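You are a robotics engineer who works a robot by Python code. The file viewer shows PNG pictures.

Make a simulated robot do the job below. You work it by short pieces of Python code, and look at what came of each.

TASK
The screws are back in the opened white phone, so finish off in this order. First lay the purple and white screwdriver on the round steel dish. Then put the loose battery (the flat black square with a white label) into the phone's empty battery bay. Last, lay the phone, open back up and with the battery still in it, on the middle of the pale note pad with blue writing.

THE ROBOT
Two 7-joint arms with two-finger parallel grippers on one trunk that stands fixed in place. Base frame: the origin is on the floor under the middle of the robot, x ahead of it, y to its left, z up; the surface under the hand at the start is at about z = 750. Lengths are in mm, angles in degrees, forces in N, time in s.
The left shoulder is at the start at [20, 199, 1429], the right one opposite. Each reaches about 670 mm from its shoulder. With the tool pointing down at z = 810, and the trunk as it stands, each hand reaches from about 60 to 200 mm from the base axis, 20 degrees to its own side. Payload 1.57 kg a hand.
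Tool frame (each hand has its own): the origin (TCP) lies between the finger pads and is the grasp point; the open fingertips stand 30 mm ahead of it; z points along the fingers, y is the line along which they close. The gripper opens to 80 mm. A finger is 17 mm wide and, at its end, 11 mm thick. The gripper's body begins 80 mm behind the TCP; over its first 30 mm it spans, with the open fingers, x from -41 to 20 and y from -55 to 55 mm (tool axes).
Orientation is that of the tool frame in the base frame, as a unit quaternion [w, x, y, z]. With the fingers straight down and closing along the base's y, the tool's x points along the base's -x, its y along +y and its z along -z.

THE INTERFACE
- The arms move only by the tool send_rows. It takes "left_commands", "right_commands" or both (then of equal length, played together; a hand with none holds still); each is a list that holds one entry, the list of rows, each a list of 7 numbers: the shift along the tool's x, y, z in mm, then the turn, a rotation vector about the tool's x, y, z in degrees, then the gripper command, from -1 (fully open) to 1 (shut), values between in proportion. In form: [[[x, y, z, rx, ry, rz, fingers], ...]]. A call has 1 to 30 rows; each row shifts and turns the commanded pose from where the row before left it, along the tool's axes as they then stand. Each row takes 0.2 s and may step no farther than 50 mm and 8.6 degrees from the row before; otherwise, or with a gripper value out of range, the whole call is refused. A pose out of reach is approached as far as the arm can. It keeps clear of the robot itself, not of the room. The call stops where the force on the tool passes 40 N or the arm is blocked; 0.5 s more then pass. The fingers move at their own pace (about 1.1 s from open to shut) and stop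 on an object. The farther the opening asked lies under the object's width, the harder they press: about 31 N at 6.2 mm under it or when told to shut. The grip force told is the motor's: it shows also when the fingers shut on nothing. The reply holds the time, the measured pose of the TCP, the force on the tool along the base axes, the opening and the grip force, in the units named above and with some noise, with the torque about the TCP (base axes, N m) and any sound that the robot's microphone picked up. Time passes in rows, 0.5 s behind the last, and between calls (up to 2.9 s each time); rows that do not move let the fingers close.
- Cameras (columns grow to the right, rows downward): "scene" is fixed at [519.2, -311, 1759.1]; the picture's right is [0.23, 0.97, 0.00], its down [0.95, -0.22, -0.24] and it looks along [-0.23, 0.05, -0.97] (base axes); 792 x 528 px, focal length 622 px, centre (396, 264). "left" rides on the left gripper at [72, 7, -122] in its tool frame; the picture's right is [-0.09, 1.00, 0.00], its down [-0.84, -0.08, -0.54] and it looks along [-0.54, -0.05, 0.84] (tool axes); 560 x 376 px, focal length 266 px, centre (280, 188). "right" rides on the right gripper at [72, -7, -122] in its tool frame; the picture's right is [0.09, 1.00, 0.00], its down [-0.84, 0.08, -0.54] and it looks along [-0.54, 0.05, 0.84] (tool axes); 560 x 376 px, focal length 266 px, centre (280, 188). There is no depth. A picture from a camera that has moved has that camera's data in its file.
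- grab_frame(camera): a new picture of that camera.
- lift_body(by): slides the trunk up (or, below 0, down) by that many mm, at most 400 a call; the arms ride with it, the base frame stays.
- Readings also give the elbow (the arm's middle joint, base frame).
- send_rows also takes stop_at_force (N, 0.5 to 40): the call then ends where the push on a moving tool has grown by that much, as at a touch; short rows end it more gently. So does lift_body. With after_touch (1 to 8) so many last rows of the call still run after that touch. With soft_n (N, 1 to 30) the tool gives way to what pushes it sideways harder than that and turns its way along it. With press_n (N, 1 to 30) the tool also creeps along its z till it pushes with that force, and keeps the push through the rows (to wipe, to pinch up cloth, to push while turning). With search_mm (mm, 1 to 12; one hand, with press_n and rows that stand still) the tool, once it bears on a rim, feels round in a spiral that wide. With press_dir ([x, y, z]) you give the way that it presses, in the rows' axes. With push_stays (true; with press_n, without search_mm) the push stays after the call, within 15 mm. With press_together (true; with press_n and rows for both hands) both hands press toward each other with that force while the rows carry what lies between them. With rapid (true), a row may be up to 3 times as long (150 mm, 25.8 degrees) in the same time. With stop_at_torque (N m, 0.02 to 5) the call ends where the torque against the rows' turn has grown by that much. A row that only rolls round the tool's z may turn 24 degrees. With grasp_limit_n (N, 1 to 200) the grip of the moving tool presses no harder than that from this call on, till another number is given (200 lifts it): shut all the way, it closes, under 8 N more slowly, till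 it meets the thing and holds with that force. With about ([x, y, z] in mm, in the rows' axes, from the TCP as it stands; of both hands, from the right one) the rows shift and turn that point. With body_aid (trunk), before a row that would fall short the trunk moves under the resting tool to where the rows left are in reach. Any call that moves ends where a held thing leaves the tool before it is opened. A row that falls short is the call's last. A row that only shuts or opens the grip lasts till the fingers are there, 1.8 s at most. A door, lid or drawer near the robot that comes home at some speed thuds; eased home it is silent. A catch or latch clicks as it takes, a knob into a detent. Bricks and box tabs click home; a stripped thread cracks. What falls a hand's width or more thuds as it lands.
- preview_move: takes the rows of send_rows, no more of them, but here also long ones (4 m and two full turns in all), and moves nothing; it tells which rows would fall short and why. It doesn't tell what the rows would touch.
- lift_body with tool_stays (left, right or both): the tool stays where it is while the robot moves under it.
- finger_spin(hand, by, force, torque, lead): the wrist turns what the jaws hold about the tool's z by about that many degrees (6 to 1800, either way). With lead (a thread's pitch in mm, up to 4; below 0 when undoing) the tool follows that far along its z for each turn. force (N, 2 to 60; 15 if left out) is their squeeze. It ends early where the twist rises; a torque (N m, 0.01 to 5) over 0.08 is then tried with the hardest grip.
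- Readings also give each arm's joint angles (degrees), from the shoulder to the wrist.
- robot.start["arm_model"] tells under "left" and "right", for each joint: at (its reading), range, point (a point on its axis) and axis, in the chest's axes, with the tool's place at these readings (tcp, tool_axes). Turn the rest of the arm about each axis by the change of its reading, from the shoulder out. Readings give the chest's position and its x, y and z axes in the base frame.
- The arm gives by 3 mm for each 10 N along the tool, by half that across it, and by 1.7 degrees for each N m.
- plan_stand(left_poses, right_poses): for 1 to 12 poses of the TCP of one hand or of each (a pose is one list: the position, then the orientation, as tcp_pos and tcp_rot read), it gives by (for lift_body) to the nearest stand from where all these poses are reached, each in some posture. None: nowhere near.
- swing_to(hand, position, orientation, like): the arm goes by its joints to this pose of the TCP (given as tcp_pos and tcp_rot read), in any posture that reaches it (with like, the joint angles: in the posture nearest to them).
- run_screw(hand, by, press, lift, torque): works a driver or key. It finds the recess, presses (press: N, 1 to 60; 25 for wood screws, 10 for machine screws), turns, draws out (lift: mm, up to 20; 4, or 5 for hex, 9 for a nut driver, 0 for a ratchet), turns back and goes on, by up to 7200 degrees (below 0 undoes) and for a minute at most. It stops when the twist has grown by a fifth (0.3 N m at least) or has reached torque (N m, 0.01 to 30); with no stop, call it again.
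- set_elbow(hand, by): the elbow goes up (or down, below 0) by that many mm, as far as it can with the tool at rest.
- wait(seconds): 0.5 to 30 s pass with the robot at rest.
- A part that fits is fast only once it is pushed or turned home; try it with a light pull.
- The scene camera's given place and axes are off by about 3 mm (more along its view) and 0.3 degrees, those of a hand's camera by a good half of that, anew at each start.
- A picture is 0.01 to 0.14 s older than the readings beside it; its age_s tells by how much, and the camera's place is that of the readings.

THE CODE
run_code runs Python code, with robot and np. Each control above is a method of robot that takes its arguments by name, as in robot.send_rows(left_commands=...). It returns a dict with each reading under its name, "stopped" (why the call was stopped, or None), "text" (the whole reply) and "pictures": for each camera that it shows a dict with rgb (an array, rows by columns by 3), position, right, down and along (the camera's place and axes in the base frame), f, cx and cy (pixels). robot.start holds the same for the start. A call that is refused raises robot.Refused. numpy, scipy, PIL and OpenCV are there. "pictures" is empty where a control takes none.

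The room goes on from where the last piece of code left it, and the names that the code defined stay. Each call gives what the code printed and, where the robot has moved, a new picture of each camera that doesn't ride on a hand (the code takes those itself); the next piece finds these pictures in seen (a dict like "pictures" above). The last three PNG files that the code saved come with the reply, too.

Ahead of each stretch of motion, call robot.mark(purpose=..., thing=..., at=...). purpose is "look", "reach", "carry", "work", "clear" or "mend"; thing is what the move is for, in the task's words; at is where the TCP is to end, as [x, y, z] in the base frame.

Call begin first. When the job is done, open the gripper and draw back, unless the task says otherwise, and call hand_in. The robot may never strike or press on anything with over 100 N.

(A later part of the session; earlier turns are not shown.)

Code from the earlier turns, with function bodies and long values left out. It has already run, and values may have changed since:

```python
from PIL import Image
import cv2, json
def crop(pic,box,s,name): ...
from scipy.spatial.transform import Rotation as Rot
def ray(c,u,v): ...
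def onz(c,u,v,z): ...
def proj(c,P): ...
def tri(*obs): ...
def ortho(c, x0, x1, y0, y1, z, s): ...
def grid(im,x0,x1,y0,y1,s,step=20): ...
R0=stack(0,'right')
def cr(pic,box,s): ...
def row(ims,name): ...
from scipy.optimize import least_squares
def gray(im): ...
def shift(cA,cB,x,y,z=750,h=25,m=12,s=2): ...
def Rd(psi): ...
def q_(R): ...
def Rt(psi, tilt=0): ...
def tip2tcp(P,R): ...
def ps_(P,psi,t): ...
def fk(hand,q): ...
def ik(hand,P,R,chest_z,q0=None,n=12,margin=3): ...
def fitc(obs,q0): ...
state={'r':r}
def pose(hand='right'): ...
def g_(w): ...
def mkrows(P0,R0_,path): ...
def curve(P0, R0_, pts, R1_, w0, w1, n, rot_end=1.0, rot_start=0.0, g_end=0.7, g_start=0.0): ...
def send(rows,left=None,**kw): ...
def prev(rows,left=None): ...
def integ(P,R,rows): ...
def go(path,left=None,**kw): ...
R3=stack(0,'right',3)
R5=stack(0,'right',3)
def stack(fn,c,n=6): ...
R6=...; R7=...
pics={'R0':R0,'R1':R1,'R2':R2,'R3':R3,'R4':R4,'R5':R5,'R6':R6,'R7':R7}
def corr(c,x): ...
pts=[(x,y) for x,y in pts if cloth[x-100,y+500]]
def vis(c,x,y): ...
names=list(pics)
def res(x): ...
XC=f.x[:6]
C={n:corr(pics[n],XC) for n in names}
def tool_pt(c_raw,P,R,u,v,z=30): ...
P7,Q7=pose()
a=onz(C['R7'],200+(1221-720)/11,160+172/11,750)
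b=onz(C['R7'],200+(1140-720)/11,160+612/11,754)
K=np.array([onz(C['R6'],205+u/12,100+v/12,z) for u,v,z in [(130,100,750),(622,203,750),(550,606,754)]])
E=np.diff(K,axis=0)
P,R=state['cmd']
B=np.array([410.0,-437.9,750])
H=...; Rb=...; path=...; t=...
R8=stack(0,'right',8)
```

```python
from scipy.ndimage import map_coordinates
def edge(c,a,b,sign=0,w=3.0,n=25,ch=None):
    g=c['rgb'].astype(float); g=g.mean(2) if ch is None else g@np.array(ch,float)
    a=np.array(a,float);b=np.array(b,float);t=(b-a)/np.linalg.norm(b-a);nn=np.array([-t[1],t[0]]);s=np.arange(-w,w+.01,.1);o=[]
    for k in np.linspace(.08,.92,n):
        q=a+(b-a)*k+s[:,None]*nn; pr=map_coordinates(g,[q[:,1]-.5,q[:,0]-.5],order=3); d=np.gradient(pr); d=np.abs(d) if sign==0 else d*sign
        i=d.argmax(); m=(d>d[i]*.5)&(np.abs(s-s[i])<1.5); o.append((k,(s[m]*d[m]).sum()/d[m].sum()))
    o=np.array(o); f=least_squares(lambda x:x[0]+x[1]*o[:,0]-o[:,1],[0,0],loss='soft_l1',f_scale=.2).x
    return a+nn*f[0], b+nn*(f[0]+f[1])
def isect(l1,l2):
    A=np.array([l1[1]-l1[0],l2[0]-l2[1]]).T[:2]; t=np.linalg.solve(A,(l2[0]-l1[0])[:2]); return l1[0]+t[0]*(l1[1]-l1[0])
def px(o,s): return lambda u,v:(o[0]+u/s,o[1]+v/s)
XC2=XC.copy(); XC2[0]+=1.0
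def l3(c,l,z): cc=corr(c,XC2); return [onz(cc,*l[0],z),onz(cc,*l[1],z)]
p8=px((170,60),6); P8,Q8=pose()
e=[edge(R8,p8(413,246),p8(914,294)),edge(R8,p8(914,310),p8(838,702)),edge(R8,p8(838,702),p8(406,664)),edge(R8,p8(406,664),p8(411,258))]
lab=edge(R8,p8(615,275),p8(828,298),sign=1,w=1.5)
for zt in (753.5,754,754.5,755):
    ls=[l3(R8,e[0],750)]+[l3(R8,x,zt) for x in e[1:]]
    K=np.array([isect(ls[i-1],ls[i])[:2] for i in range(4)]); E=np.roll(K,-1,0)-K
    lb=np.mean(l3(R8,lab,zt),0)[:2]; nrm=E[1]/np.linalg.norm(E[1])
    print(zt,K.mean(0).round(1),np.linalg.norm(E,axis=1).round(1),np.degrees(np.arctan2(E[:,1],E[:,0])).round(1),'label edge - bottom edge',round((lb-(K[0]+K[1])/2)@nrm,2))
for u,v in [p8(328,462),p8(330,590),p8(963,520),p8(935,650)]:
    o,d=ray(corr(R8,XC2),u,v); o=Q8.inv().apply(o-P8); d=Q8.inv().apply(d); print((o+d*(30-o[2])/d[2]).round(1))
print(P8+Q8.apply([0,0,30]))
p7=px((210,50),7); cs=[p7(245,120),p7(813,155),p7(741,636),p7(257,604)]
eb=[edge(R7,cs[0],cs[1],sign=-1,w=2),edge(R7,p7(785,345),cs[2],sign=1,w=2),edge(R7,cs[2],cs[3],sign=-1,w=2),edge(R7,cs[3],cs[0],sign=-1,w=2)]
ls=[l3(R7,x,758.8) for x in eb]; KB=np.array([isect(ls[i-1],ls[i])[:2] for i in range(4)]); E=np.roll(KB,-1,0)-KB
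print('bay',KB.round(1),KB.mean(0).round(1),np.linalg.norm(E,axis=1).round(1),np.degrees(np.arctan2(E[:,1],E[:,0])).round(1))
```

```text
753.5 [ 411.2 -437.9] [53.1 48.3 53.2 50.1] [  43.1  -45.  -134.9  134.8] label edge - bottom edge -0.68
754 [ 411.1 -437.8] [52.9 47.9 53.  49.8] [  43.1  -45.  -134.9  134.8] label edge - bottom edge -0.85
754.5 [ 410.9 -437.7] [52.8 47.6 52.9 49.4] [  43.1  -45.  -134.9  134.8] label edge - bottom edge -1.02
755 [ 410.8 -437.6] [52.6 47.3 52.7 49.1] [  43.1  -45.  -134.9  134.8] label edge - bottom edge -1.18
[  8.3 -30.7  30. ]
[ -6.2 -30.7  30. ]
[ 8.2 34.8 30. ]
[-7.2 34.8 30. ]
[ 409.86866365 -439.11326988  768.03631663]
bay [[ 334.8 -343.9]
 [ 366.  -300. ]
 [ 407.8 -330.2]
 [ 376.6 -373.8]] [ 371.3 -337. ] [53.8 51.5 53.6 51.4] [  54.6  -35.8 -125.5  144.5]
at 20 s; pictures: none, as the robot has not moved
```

```python
def camR(c): return Rot.from_matrix(np.array([c['right'],c['down'],c['along']]).T)
# camera in the tool, from still readings
samples=[(R3,[246.7,-321.3,782.4],[0.064,0.308,0.949,-0.023]),(R5,[393.8,-132.5,799.2],[0.029,0.107,0.994,0.001]),(R0,[209.3,-279.5,1048.2],[-0.001,-0.001,1.0,-0.001])]
ts=[];rs=[]
for c,Pp,q in samples:
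    Q=Rot.from_quat(np.roll(q,-1)); ts.append(Q.inv().apply(c['position']-np.array(Pp))); rs.append(Q.inv()*camR(c))
print(np.round(ts,2),[x.as_rotvec(degrees=True).round(2) for x in rs])
tC=np.mean(ts,0); rC=Rot.concatenate(rs).mean()
def tcp_of(c): Q=camR(c)*rC.inv(); return np.array(c['position'])-Q.apply(tC),Q
def in_tool(c,u,v,z=30):
    Pp,Q=tcp_of(c); o,d=ray(corr(c,XC2),u,v); o=Q.inv().apply(o-Pp); d=Q.inv().apply(d); return o+d*(z-o[2])/d[2]
P8,Q8=tcp_of(R8); print(P8,pose()[0],state['cmd'][0],P8+Q8.apply([0,0,30]),tcp_of(R7)[0],P7,tcp_of(R6)[0])
for u,v in [p8(328,462),p8(330,590),p8(963,520),p8(935,650)]: print(in_tool(R8,u,v).round(1))
e=[edge(R8,p8(413,246),p8(914,294),sign=-1,w=2),edge(R8,p8(914,310),p8(838,702),sign=1),edge(R8,p8(838,702),p8(406,664),sign=1),edge(R8,p8(406,664),p8(411,258),sign=1)]
for zt in (753.5,754,754.5,755):
    ls=[l3(R8,e[0],750)]+[l3(R8,x,zt) for x in e[1:]]
    K=np.array([isect(ls[i-1],ls[i])[:2] for i in range(4)]); E=np.roll(K,-1,0)-K
    lb=np.mean(l3(R8,lab,zt),0)[:2]; nrm=E[1]/np.linalg.norm(E[1])
    print(zt,K.mean(0).round(1),np.linalg.norm(E,axis=1).round(1),np.degrees(np.arctan2(E[:,1],E[:,0])).round(1),'label edge - bottom edge',round((lb-(K[0]+K[1])/2)@nrm,2))
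```

```text
[[  72.03   -8.47 -123.48]
 [  71.04   -6.48 -123.24]
 [  72.36   -7.2  -122.24]] [array([-26.57, -24.47,  82.16]), array([-26.44, -24.18,  82.21]), array([-26.68, -24.3 ,  82.22])]
[ 410.21694227 -436.64524936  797.48438002] [ 408.9 -438.   798. ] [ 408.88978671 -436.78978671  795.95888604] [ 411.17372088 -437.7273936   767.51917455] [ 378.32000916 -345.01582985  831.23766143] [ 377.7 -344.4  831.5] [ 376.84550934 -344.10077634  960.87761585]
[  8.  -32.7  30. ]
[ -6.6 -32.7  30. ]
[ 7.9 33.  30. ]
[-7.5 33.  30. ]
753.5 [ 411.2 -437.9] [50.1 49.5 50.6 51.9] [  45.2  -45.2 -132.1  134.4] label edge - bottom edge 0.01
754 [ 411.1 -437.8] [50.  49.2 50.4 51.6] [  45.2  -45.2 -132.1  134.4] label edge - bottom edge -0.16
754.5 [ 410.9 -437.7] [49.8 48.8 50.3 51.3] [  45.2  -45.2 -132.1  134.4] label edge - bottom edge -0.32
755 [ 410.8 -437.6] [49.7 48.5 50.1 50.9] [  45.2  -45.2 -132.1  134.4] label edge - bottom edge -0.49
at 20 s; pictures: none, as the robot has not moved
```

```python
e=[edge(R8,p8(413,246),p8(914,294),sign=-1,w=2),edge(R8,p8(914,310),p8(838,702),sign=-1),edge(R8,p8(578,680),p8(406,664),sign=-1),edge(R8,p8(406,664),p8(411,258),sign=-1)]
e2=edge(R8,p8(838,702),p8(766,696),sign=-1); e[2]=(np.mean(e2,0),np.mean(e[2],0))
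for zt in (753.5,754,754.5):
    ls=[l3(R8,e[0],750)]+[l3(R8,x,zt) for x in e[1:]]
    K=np.array([isect(ls[i-1],ls[i])[:2] for i in range(4)]); E=np.roll(K,-1,0)-K
    print(zt,K.mean(0).round(1),np.linalg.norm(E,axis=1).round(1),np.degrees(np.arctan2(E[:,1],E[:,0])).round(1))
eb=[edge(R7,cs[0],cs[1],sign=-1,w=2),edge(R7,p7(785,345),cs[2],sign=-1,w=2),edge(R7,cs[2],cs[3],sign=-1,w=2),edge(R7,cs[3],cs[0],sign=-1,w=2)]
ls=[l3(R7,x,758.8) for x in eb]; KB=np.array([isect(ls[i-1],ls[i])[:2] for i in range(4)]); E=np.roll(KB,-1,0)-KB
print('bay',KB.round(1),KB.mean(0).round(1),np.linalg.norm(E,axis=1).round(1),np.degrees(np.arctan2(E[:,1],E[:,0])).round(1))
def draw(c,box,s,lines):
    im=np.array(cr(c,box,s))
    for l in lines: cv2.line(im,tuple(((np.array(l[0])-box[:2])*s).round().astype(int).tolist()),tuple(((np.array(l[1])-box[:2])*s).round().astype(int).tolist()),(0,255,0),1)
    return Image.fromarray(im)
row([draw(R8,(230,95,330,185),8,e),draw(R7,(235,60,335,150),8,eb)],'a.png')
for i in range(3): print(tcp_of(robot.grab_frame(camera='right')['pictures']['right'])[0])
```

```text
753.5 [ 410.9 -437.6] [53.1 49.8 53.2 49.8] [  45.2  -45.  -134.7  134.8]
754 [ 410.8 -437.5] [52.9 49.5 53.  49.5] [  45.2  -45.  -134.7  134.8]
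754.5 [ 410.7 -437.4] [52.7 49.1 52.9 49.2] [  45.2  -45.  -134.7  134.8]
bay [[ 334.8 -343.9]
 [ 366.6 -299.1]
 [ 408.4 -329.2]
 [ 376.6 -373.8]] [ 371.6 -336.5] [54.9 51.5 54.7 51.4] [  54.6  -35.7 -125.5  144.5]
[ 410.21694227 -436.64524936  797.48438002]
[ 410.21694227 -436.64524936  797.48438002]
[ 410.21694227 -436.64524936  797.48438002]
at 20 s; pictures: a.png
```

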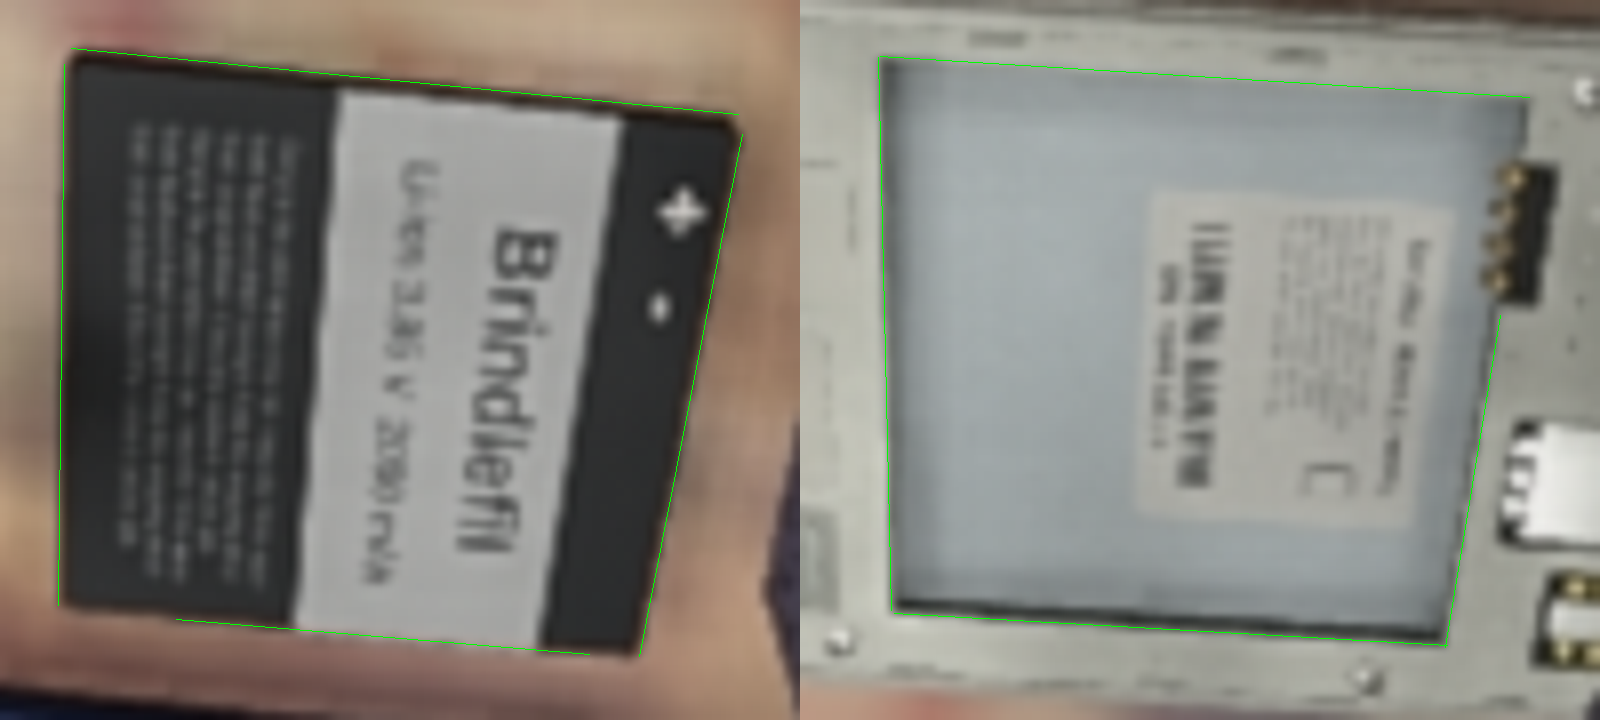

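```python
P,R=state['cmd']; zs=[3.5,8,11.5,13.5,14.6,15.3,15.9,16.5,17.1,17.7,18.3,18.9,19.5,20.1]
path=[(P+np.array([0.3,0.4,0])*min(1,(i+1)/3)-[0,0,z],R,g_(63)) for i,z in enumerate(zs)]
path.append((path[-1][0]+[0,0,1.0],R,g_(63)))
r=go(path,stop_at_force=2,after_touch=1); print(pose()[0]+pose()[1].apply([0,0,30]))
R9=stack(0,'right',6); Pp,Q=tcp_of(R9); print(Pp+Q.apply([0,0,30])); cr(R9,(170,60,390,220),6).save('right.png')
```

```text
stopped None
t: 22.6
left_tcp_pos: [289.4, 169.6, 879.2]
left_tcp_rot: [0.0, 0.0, 1.0, 0.0]
right_tcp_pos: [408.7, -436.6, 781.5]
right_tcp_rot: [0.022, 0.382, 0.924, -0.011]
right_ft_force: [0.0, 0.1, -0.9]
right_ft_torque: [-0.02, -0.01, 0.03]
right_width: 63.3
right_grip_force: 0.1
right_joint angles: [60.5, 39.8, -33.8, 32.4, 46.7, -86.0, 26.7]
right_elbow: [198.8, -344.1, 1016.1]
right joints allow a turn about the tool's z of: [150.0, -200.0]
a touch in row 10; it went on from row 15
chest position: [-0.8, -0.2, 1090.6]
cmd [ 409.2 -436.4  776.9] err [-0.5 -0.2  4.6] [-0.01  0.28  0.07]
[ 409.66726498 -437.71374031  751.53628893]
[ 410.19186577 -436.65338703  752.00367194]
at 23 s; pictures: scene, right.png
```

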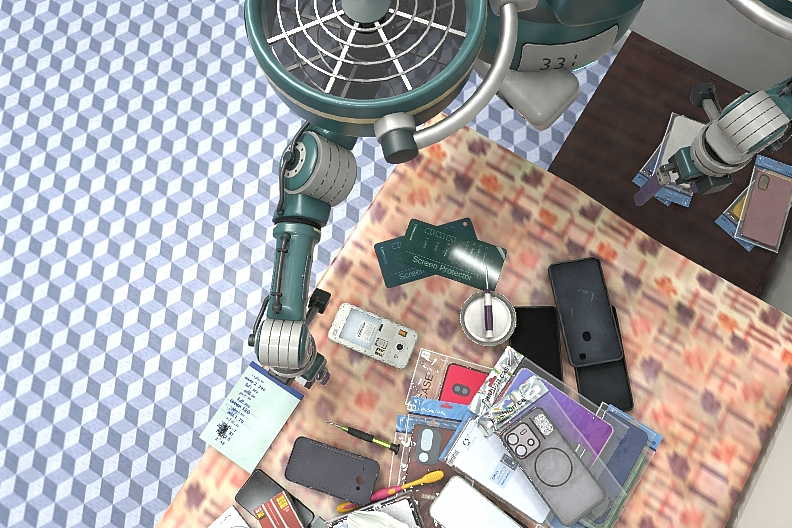

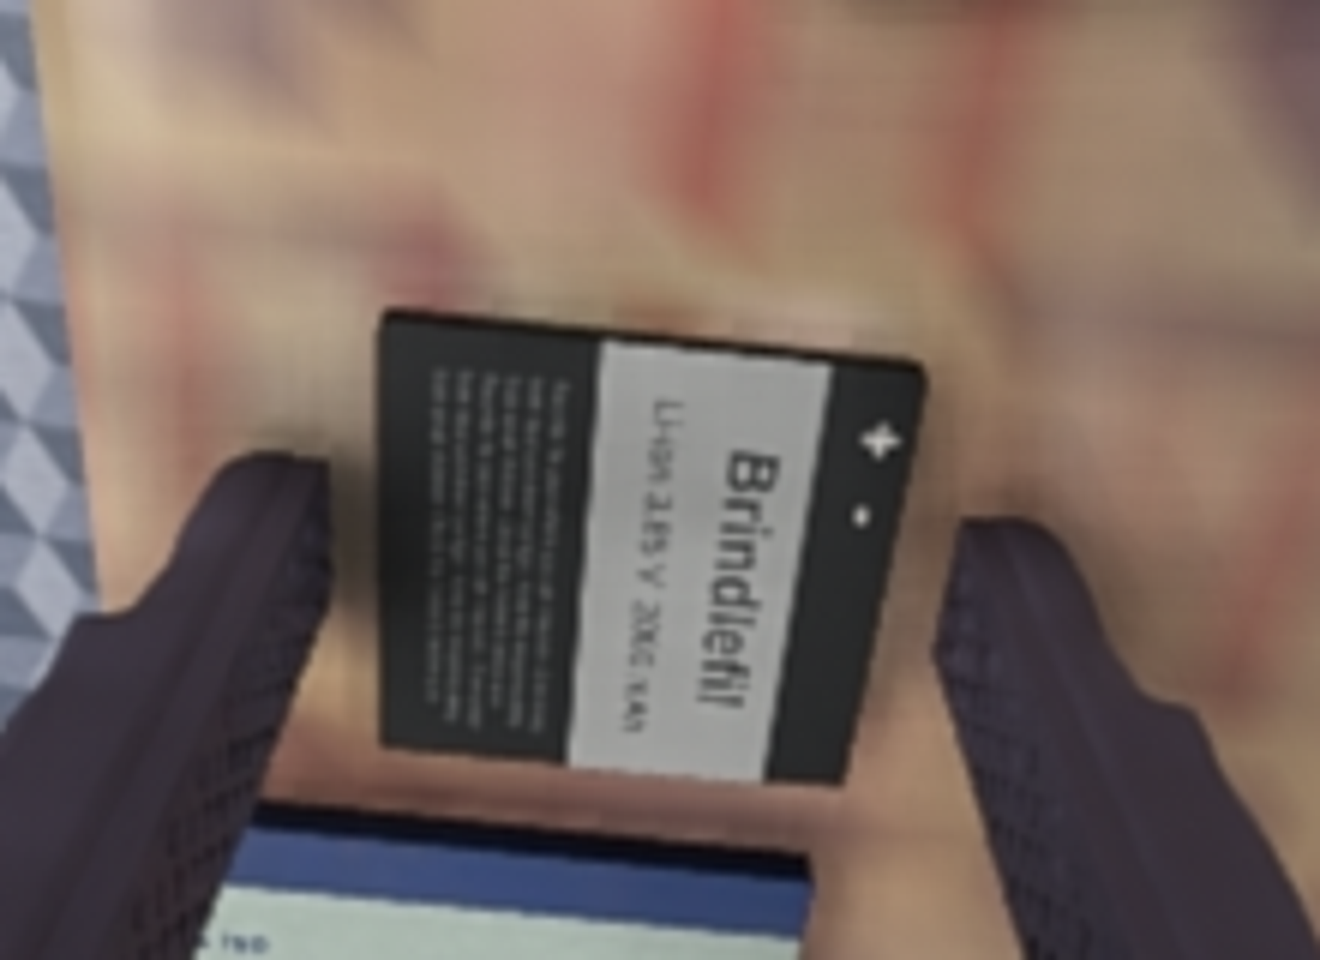

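```python
state['cmd']=(np.array([409.2,-436.4,781.0]),state['cmd'][1])
r=send([[0,0,0,0,0,0,1]],grasp_limit_n=14)
R10=stack(0,'right',6); Pp,Q=tcp_of(R10); print(Pp+Q.apply([0,0,30])); cr(R10,(170,60,390,220),6).save('right.png')
```

```text
stopped None
t: 23.8
left_tcp_pos: [289.4, 169.6, 879.2]
left_tcp_rot: [0.0, 0.0, 1.0, 0.0]
left_mean force: [-0.22, 0.17, 0.19]
right_tcp_pos: [408.6, -436.7, 781.6]
right_tcp_rot: [0.022, 0.382, 0.924, -0.011]
right_ft_force: [-0.3, 0.1, 0.1]
right_mean force: [-0.27, -0.02, 0.16]
right_ft_torque: [-0.02, 0.04, 0.0]
right_width: 53.1
right_grip_force: 12.2
right_joint angles: [60.5, 39.8, -33.8, 32.4, 46.7, -86.0, 26.7]
right_elbow: [199.1, -341.2, 1016.1]
right joints allow a turn about the tool's z of: [150.0, -200.0]
chest position: [-0.8, -0.2, 1090.6]
[ 410.04254306 -436.80498281  752.00118297]
at 24 s; pictures: scene, right.png
```

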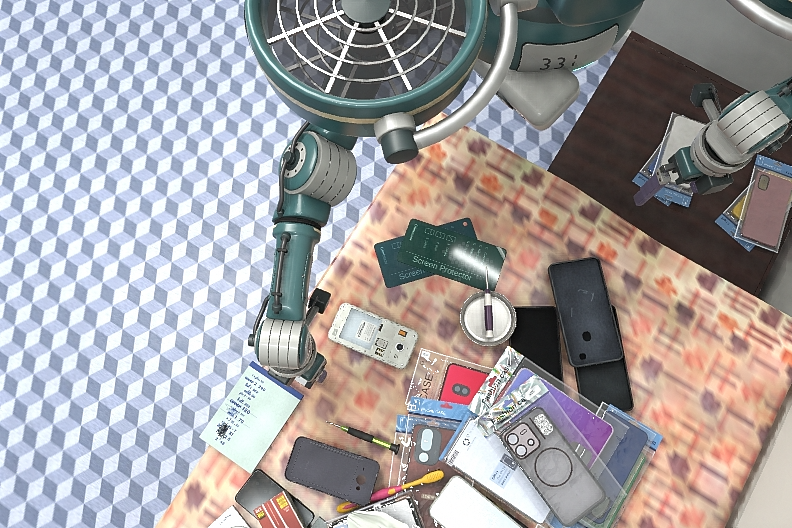

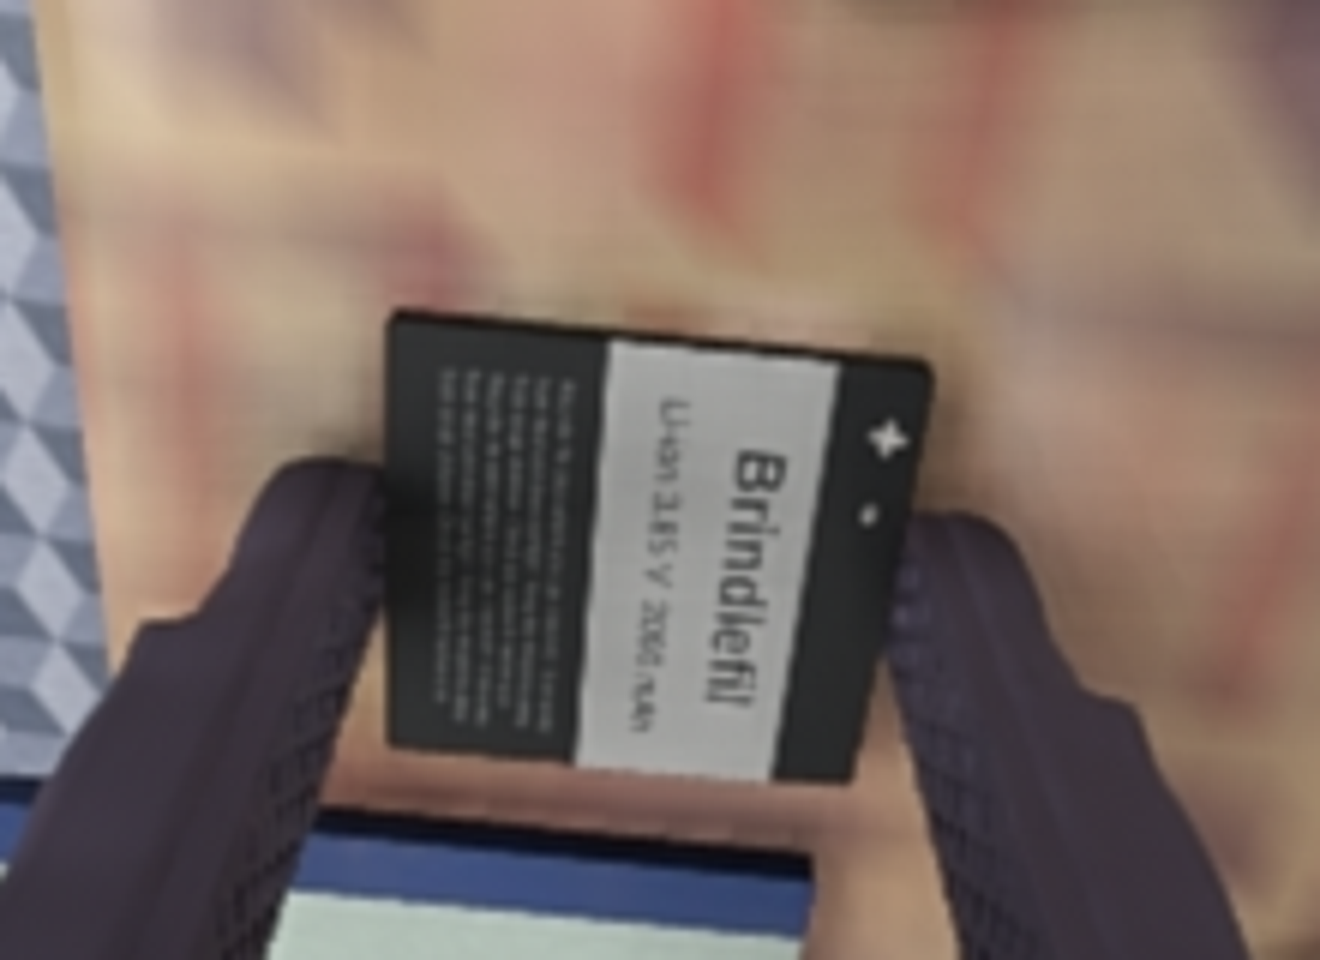

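```python
def bat_edges(c):
    e=[edge(c,p8(392,308),p8(932,359),sign=-1,w=2),edge(c,p8(934,378),p8(852,785),sign=-1,w=2),edge(c,p8(575,764),p8(387,747),sign=-1,w=2),edge(c,p8(387,747),p8(387,322),sign=-1,w=2)]
    e2=edge(c,p8(852,785),p8(775,780),sign=-1,w=2); e[2]=(np.mean(e2,0),np.mean(e[2],0))
    a=edge(c,p8(934,378),p8(912,495),sign=-1,w=2); b=edge(c,p8(877,680),p8(852,785),sign=-1,w=2); e[1]=(np.mean(a,0),np.mean(b,0))
    a=edge(c,p8(387,747),p8(387,640),sign=-1,w=2); b=edge(c,p8(387,450),p8(387,322),sign=-1,w=2); e[3]=(np.mean(a,0),np.mean(b,0))
    return e
e10=bat_edges(R10)
ls=[l3(R10,e10[0],750)]+[l3(R10,x,754) for x in e10[1:]]
K=np.array([isect(ls[i-1],ls[i])[:2] for i in range(4)]); E=np.roll(K,-1,0)-K
print(K.mean(0).round(1),np.linalg.norm(E,axis=1).round(1),np.degrees(np.arctan2(E[:,1],E[:,0])).round(1))
c10=corr(R10,XC2); Kcam=camR(c10).inv().apply(np.c_[K,np.full(4,750.)]-c10['position'])
def bat_now(c): cc=corr(c,XC2); return camR(cc).apply(Kcam)+cc['position']
P,R=state['cmd']; dpsi=54.5-45.1; Rb2=Rot.from_euler('z',dpsi,degrees=True)*R
H=P+np.r_[KB.mean(0)-K.mean(0),15]; print(H)
path=curve(P,R,[P+[0,0,42],H+[0,0,28],H],Rb2,0,0,10,rot_start=.15,rot_end=.85)
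pv=robot.preview_move(right_commands=[mkrows(P,R,path)])['text']; print(pv)
if 'every row' in pv:
    robot.mark(purpose='carry',thing='loose battery into the battery bay',at=[float(a) for a in (H-[0,0,7]).round()])
    r=go(path)
    R11=stack(0,'right',8); cr(R11,(170,60,390,220),6).save('right.png'); print(bat_now(R11).mean(0))
```

```text
[ 410.6 -437.3] [53.3 49.7 53.3 49.7] [  45.3  -44.9 -134.8  135.1]
[ 370.18741964 -335.63236768  796.        ]
every row is in reach
stopped stopped in row 10 (right hand): the held thing left the tool; the commanded pose is now the measured one
t: 26.4
left_tcp_pos: [289.5, 169.5, 879.2]
left_tcp_rot: [0.0, 0.0, 1.0, 0.0]
right_tcp_pos: [369.7, -337.6, 800.4]
right_tcp_rot: [0.025, 0.304, 0.952, -0.011]
right_ft_force: [-0.1, -0.1, -0.2]
right_ft_torque: [0.02, -0.01, -0.03]
right_width: 31.8
right_grip_force: 0.0
right_joint angles: [39.3, 47.6, -29.0, 85.2, 53.3, -101.8, 50.6]
right_elbow: [142.9, -366.3, 970.7]
right joints allow a turn about the tool's z of: [130.0, -230.0]
chest position: [-0.7, -0.3, 1090.6]
stopped in row 10 (right hand): the held thing left the tool; the commanded pose is now the measured one
cmd [ 369.7 -337.6  800.4] err [0. 0. 0.] [0. 0. 0.]
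[ 372.79326204 -338.23741939  767.8174685 ]
at 28 s; pictures: scene, right.png
```

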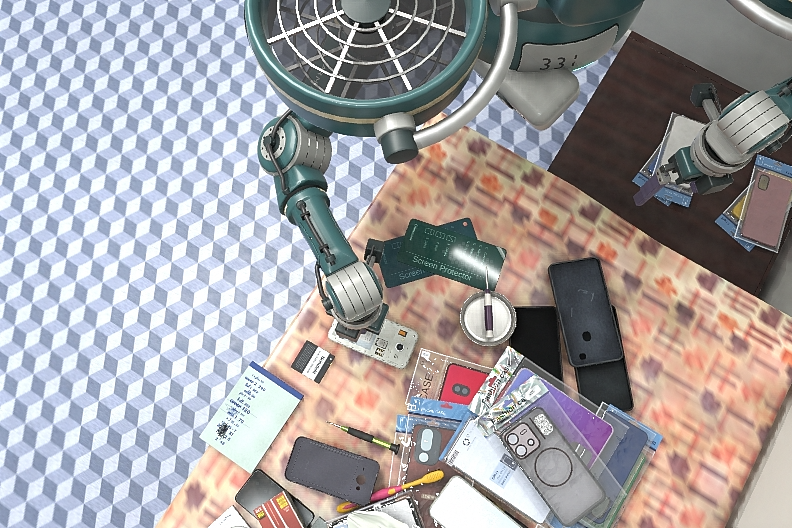

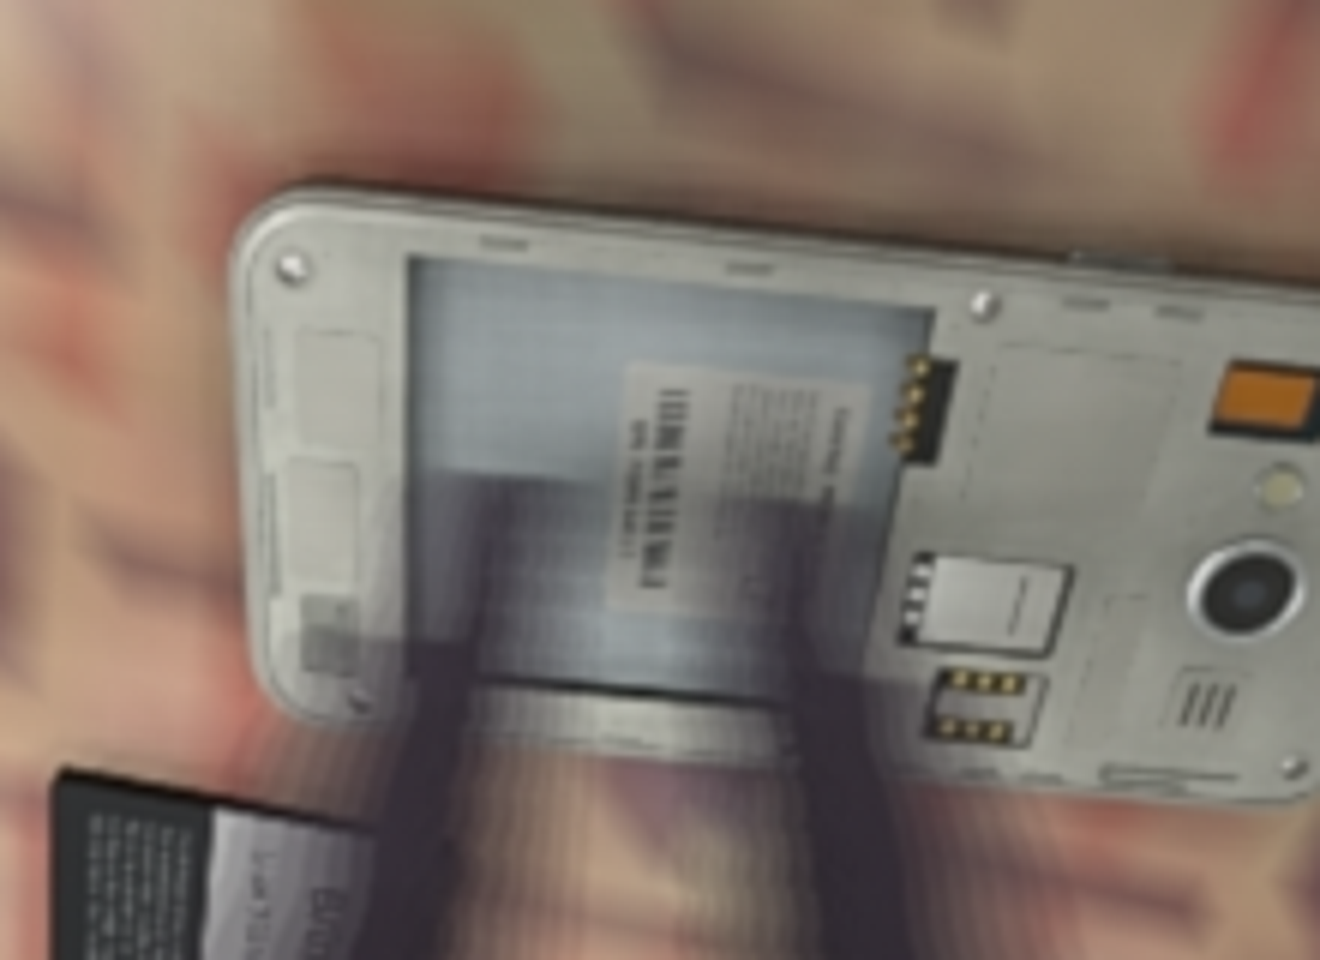

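```python
R11=stack(0,'right',8); S2=stack(0,'scene',6); cr(R11,(0,0,560,376),2).save('right.png')
row([Image.fromarray(grid(ortho(c,355,455,-475,-375,754,6),355,455,-475,-375,6,10)) for c in (S2,corr(R11,XC2))],'b.png')
print(tcp_of(R11)[0],pose()[0])
```

```text
[ 371.23018612 -336.61067763  799.49572659] [ 369.7 -337.6  800.4]
at 28 s; pictures: right.png, b.png
```

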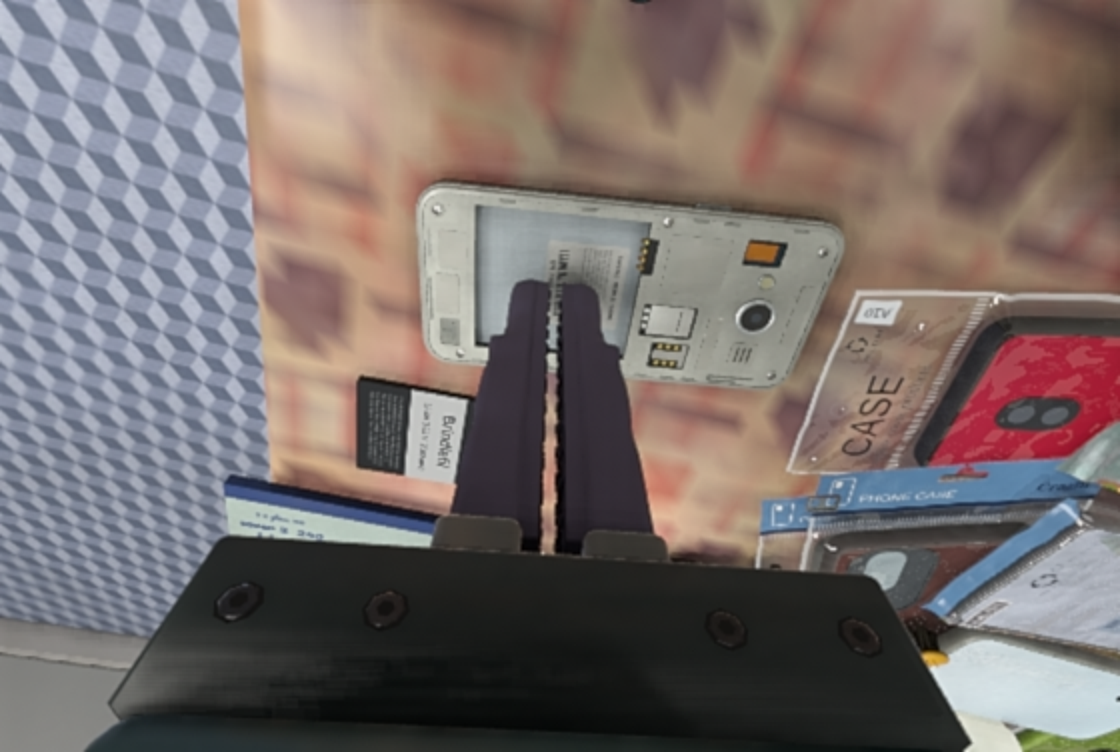

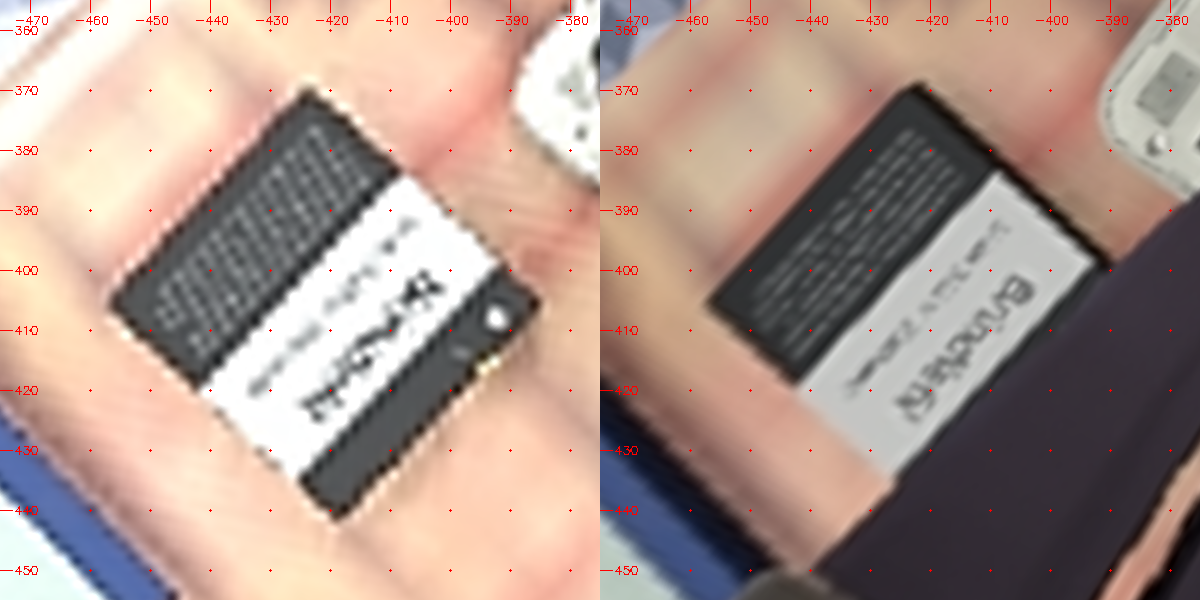

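```python
P,R=state['cmd']; B=np.array([406.0,-421.6,750])
for t in (0,1,2):
    Rb=Rt(-42.3,t); H=tip2tcp(B+[0,0,12],Rb)
    path=curve(P,R,[H+[-3,7,22],H],Rb,0,62,8)
    pv=robot.preview_move(right_commands=[mkrows(P,R,path+[(H+[1,-1,-14],Rb,g_(62))])])['text']; print(t,pv)
    if 'every row' in pv: break
robot.mark(purpose='mend',thing='loose battery',at=[float(a) for a in (H-[0,0,12]).round()])
r=go(path,grasp_limit_n=200)
R12=stack(0,'right',8); cr(R12,(170,60,390,220),6).save('right.png'); print(tcp_of(R12)[0])
```

```text
0 every row is in reach
stopped None
t: 30.1
left_tcp_pos: [289.4, 169.5, 879.2]
left_tcp_rot: [0.0, 0.0, 1.0, 0.0]
right_tcp_pos: [405.7, -421.5, 790.2]
right_tcp_rot: [0.002, 0.362, 0.932, 0.0]
right_ft_force: [0.3, -0.3, -0.5]
right_ft_torque: [0.02, 0.0, -0.05]
right_width: 62.0
right_grip_force: 0.0
right_joint angles: [60.2, 39.9, -32.5, 35.9, 47.3, -91.0, 26.3]
right_elbow: [198.4, -340.2, 1015.1]
right joints allow a turn about the tool's z of: [150.0, -200.0]
chest position: [-0.8, -0.2, 1090.6]
cmd [ 406.  -421.6  792. ] err [-0.3  0.1 -1.8] [-0.08 -0.21 -0.15]
[ 406.0133549  -421.30651505  791.01957354]
at 30 s; pictures: scene, right.png
```

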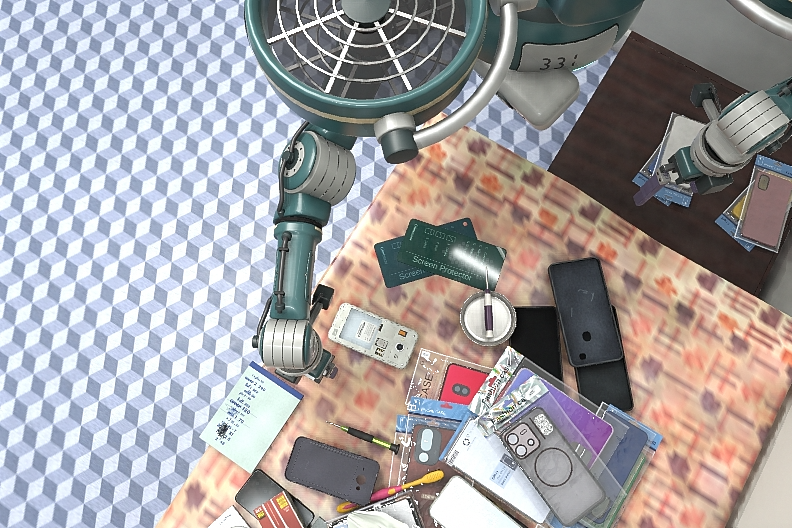

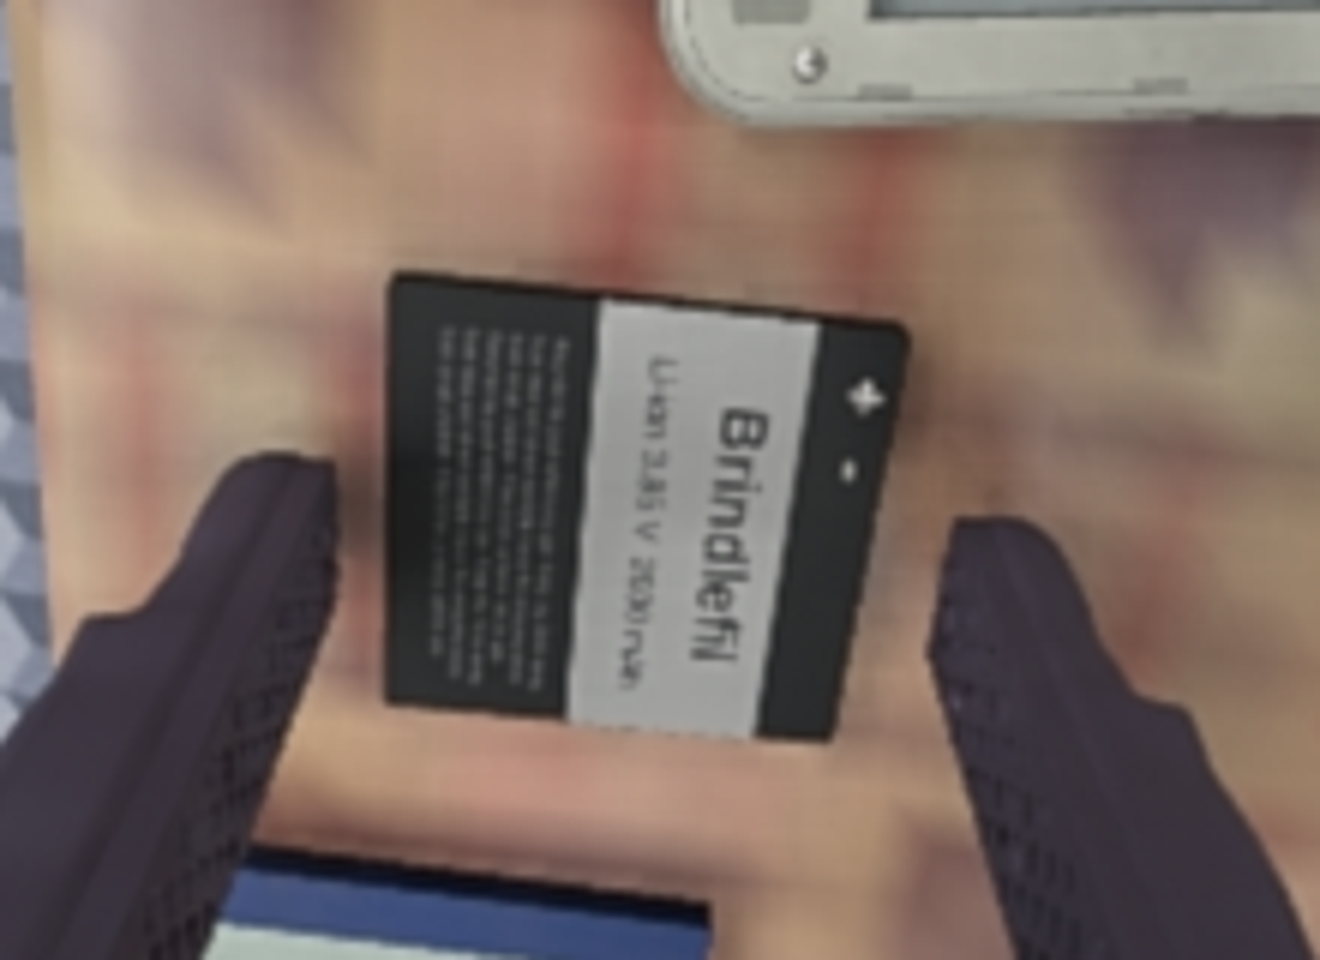

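```python
e=[edge(R12,p8(394,270),p8(905,322),sign=-1,w=2),edge(R12,p8(908,338),p8(832,743),sign=-1,w=2),edge(R12,p8(565,720),p8(386,704),sign=-1,w=2),edge(R12,p8(386,704),p8(388,285),sign=-1,w=2)]
e2=edge(R12,p8(832,743),p8(757,738),sign=-1,w=2); e[2]=(np.mean(e2,0),np.mean(e[2],0))
ls=[l3(R12,e[0],750)]+[l3(R12,x,754) for x in e[1:]]
K=np.array([isect(ls[i-1],ls[i])[:2] for i in range(4)]); E=np.roll(K,-1,0)-K
print(K.mean(0).round(1),np.linalg.norm(E,axis=1).round(1),np.degrees(np.arctan2(E[:,1],E[:,0])).round(1))
P,R=state['cmd']; dxy=np.r_[K.mean(0)-tcp_of(R12)[0][:2],0]; print(dxy)
assert np.abs(dxy).max()<2.5
zs=[3,6,8,9,9.6,10.2,10.8,11.4,12,12.6,13.2,13.8,14.4,15]
path=[(P+dxy*min(1,(i+1)/3)-[0,0,z],R,g_(62)) for i,z in enumerate(zs)]
r=go(path,stop_at_force=3); print(pose()[0]+pose()[1].apply([0,0,30]))
```

```text
[ 405.2 -422.3] [53.4 49.8 52.9 49.7] [  47.4  -43.  -132.7  137.6]
[-0.77001767 -0.98448616  0.        ]
stopped stopped in row 12 (right hand): the force on the tool changed by as much as was asked; the commanded pose now lies on the row's line, as far along as the tool got
t: 33.0
left_tcp_pos: [289.4, 169.6, 879.2]
left_tcp_rot: [0.0, 0.0, 1.0, 0.0]
right_tcp_pos: [405.9, -421.1, 780.0]
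right_tcp_rot: [0.003, 0.362, 0.932, 0.0]
right_ft_force: [0.0, 0.5, 0.4]
right_ft_torque: [0.03, 0.01, 0.01]
right_width: 62.0
right_grip_force: 0.1
right_joint angles: [59.7, 38.9, -32.5, 33.8, 47.0, -88.8, 25.6]
right_elbow: [200.5, -339.1, 1011.1]
right joints allow a turn about the tool's z of: [150.0, -200.0]
chest position: [-0.8, -0.2, 1090.6]
stopped in row 12 (right hand): the force on the tool changed by as much as was asked; the commanded pose now lies on the row's line, as far along as the tool got
cmd [ 405.9 -421.1  780. ] err [0. 0. 0.] [0. 0. 0.]
[ 406.0678142  -421.16518105  750.00054017]
at 33 s; pictures: scene
```

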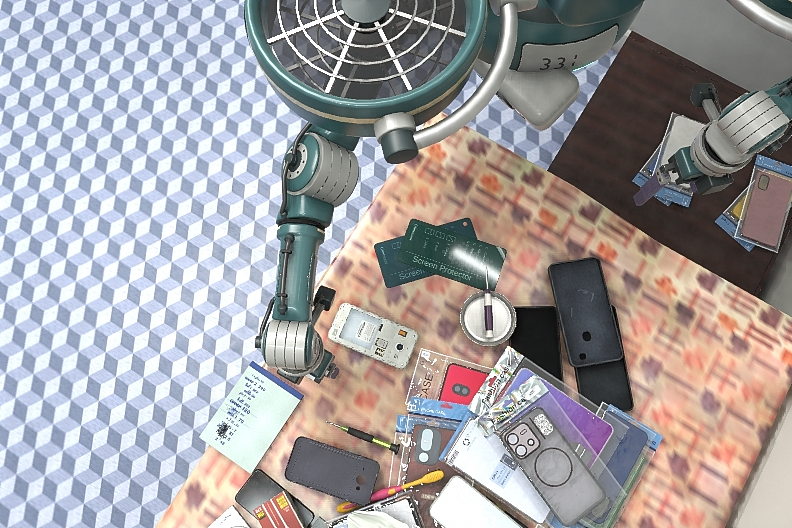

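```python
r=send([[0,0,0,0,0,0,1]],grasp_limit_n=26)
R13=stack(0,'right',8); print(tcp_of(R13)[0]); cr(R13,(170,60,390,220),6).save('right.png')
```

```text
stopped None
t: 34.2
left_tcp_pos: [289.4, 169.6, 879.2]
left_tcp_rot: [0.0, 0.0, 1.0, 0.0]
left_mean force: [-0.17, -0.07, 0.07]
right_tcp_pos: [405.8, -421.2, 780.0]
right_tcp_rot: [0.003, 0.362, 0.932, -0.001]
right_ft_force: [0.0, 0.1, -0.3]
right_mean force: [-0.08, 0.19, 0.12]
right_ft_torque: [-0.02, -0.01, -0.03]
right_width: 52.6
right_grip_force: 24.5
right_joint angles: [59.7, 38.9, -32.6, 33.8, 47.0, -88.8, 25.6]
right_elbow: [200.5, -339.1, 1011.1]
right joints allow a turn about the tool's z of: [150.0, -200.0]
chest position: [-0.8, -0.2, 1090.6]
[ 406.08739661 -419.83918563  778.76148837]
at 34 s; pictures: scene, right.png
```

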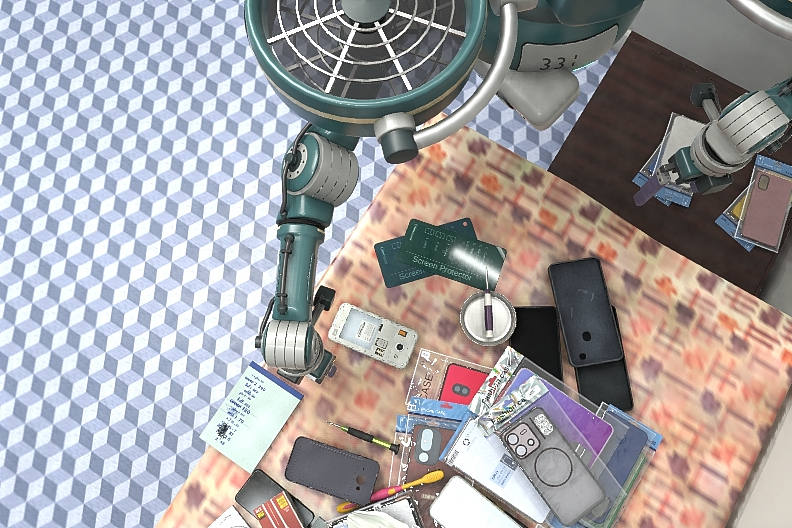

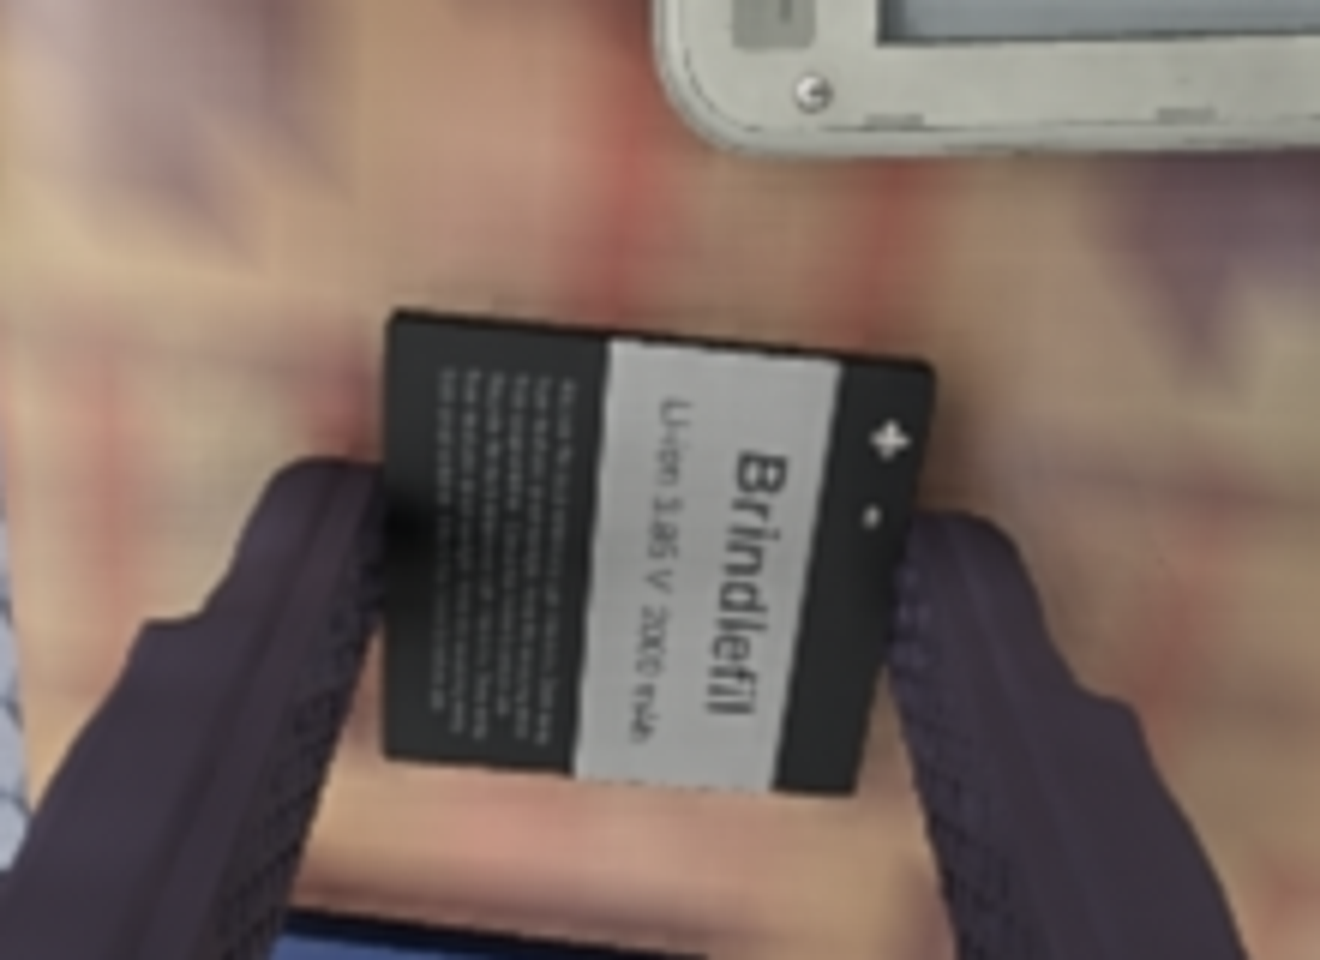

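```python
RD={'R0':([209.3,-279.5,1048.2],[-0.001,-0.001,1.0,-0.001]),'R1':([210.4,-278.7,839.1],[-0.001,-0.001,1.0,-0.002]),'R2':([242.8,-322.8,803.8],[0.068,0.314,0.947,-0.019]),'R3':([246.7,-321.3,782.4],[0.064,0.308,0.949,-0.023]),'R4':([390.7,-134.7,813.4],[0.028,0.107,0.994,0.0]),'R5':([393.8,-132.5,799.2],[0.029,0.107,0.994,0.001]),'R6':([378.3,-344.7,960.6],[0.049,0.323,0.945,-0.019]),'R7':([377.7,-344.4,831.5],[0.05,0.323,0.945,-0.019]),'R8':([408.9,-438.0,798.0],[0.022,0.381,0.924,-0.011]),'R10':([408.6,-436.7,781.6],[0.022,0.382,0.924,-0.011]),'R11':([369.7,-337.6,800.4],[0.025,0.304,0.952,-0.011]),'R12':([405.7,-421.5,790.2],[0.002,0.362,0.932,0.0]),'R13':([405.8,-421.2,780.0],[0.003,0.362,0.932,-0.001])}
ts=[];rs=[]
for n,(Pp,q) in RD.items():
    c=globals()[n]; Q=Rot.from_quat(np.roll(q,-1)); ts.append(Q.inv().apply(c['position']-np.array(Pp))); rs.append(Q.inv()*camR(c))
tC=np.mean(ts,0); rC=Rot.concatenate(rs).mean(); print(tC,np.std(ts,0),np.std([(rC.inv()*x).as_rotvec(degrees=True) for x in rs],0))
def withpose(c,Pp,Q):
    d=dict(c); d['position']=np.array(Pp)+Q.apply(tC); d['right'],d['down'],d['along']=(Q*rC).as_matrix().T; return d
pics={n:withpose(globals()[n],Pp,Rot.from_quat(np.roll(q,-1))) for n,(Pp,q) in RD.items()}; names=list(pics)
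pts2=pts+[(x,y) for x in range(440,500,15) for y in range(-430,-340,15)]+[(335,-415),(350,-405),(310,-385),(320,-400)]
obs=[]
for x,y in pts2:
    v=[n for n in names if vis(pics[n],x,y)]
    for i in range(len(v)):
        for j in range(i+1,len(v)):
            s,sc=shift(pics[v[i]],pics[v[j]],x,y,750,h=14,m=6,s=2)
            if sc>.9 and np.abs(s).max()<5.5: obs.append((v[i],proj(pics[v[i]],[x,y,750]),v[j],proj(pics[v[j]],[x+s[0],y+s[1],750])))
f=least_squares(res,np.r_[np.zeros(6),750,np.zeros(2*len(names))],loss='soft_l1'); print(len(obs),f.x.round(2),np.std(f.fun[:2*len(obs)])*.6); XC2=f.x[:6].copy()
def in_tool(u,v,z=30):
    o,d=ray(corr(withpose(R8,np.zeros(3),Rot.identity()),XC2),u,v); return o+d*(z-o[2])/d[2]
print([in_tool(*a).round(1) for a in [p8(328,462),p8(330,590),p8(963,520),p8(935,650)]])
```

```text
[  71.70949613   -6.9817633  -122.94774197] [0.77631849 0.97506452 0.67835319] [0.10052398 0.08662688 0.07447875]
521 [ 1.9400e+00  8.0000e-02 -1.1200e+00  1.4000e-01  1.3000e-01 -1.5000e-01
  7.4996e+02 -0.0000e+00  6.7000e-01 -1.0500e+00 -1.6000e-01 -4.3000e-01
 -4.5000e-01 -9.3000e-01 -5.3000e-01  1.3700e+00  1.6000e+00  1.3000e-01
 -3.9000e-01 -1.6000e-01 -3.1000e-01  1.4000e-01 -4.2000e-01  1.6000e-01
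  9.3000e-01  5.0000e-02  4.7000e-01  2.5000e-01  1.3100e+00  3.9000e-01
 -2.9000e-01 -2.8000e-01  1.9000e-01] 0.3621262215582077
[array([  7.8, -32.9,  30. ]), array([ -6.8, -32.9,  30. ]), array([ 7.7, 33. , 30. ]), array([-7.8, 33. , 30. ])]
at 34 s; pictures: none, as the robot has not moved
```

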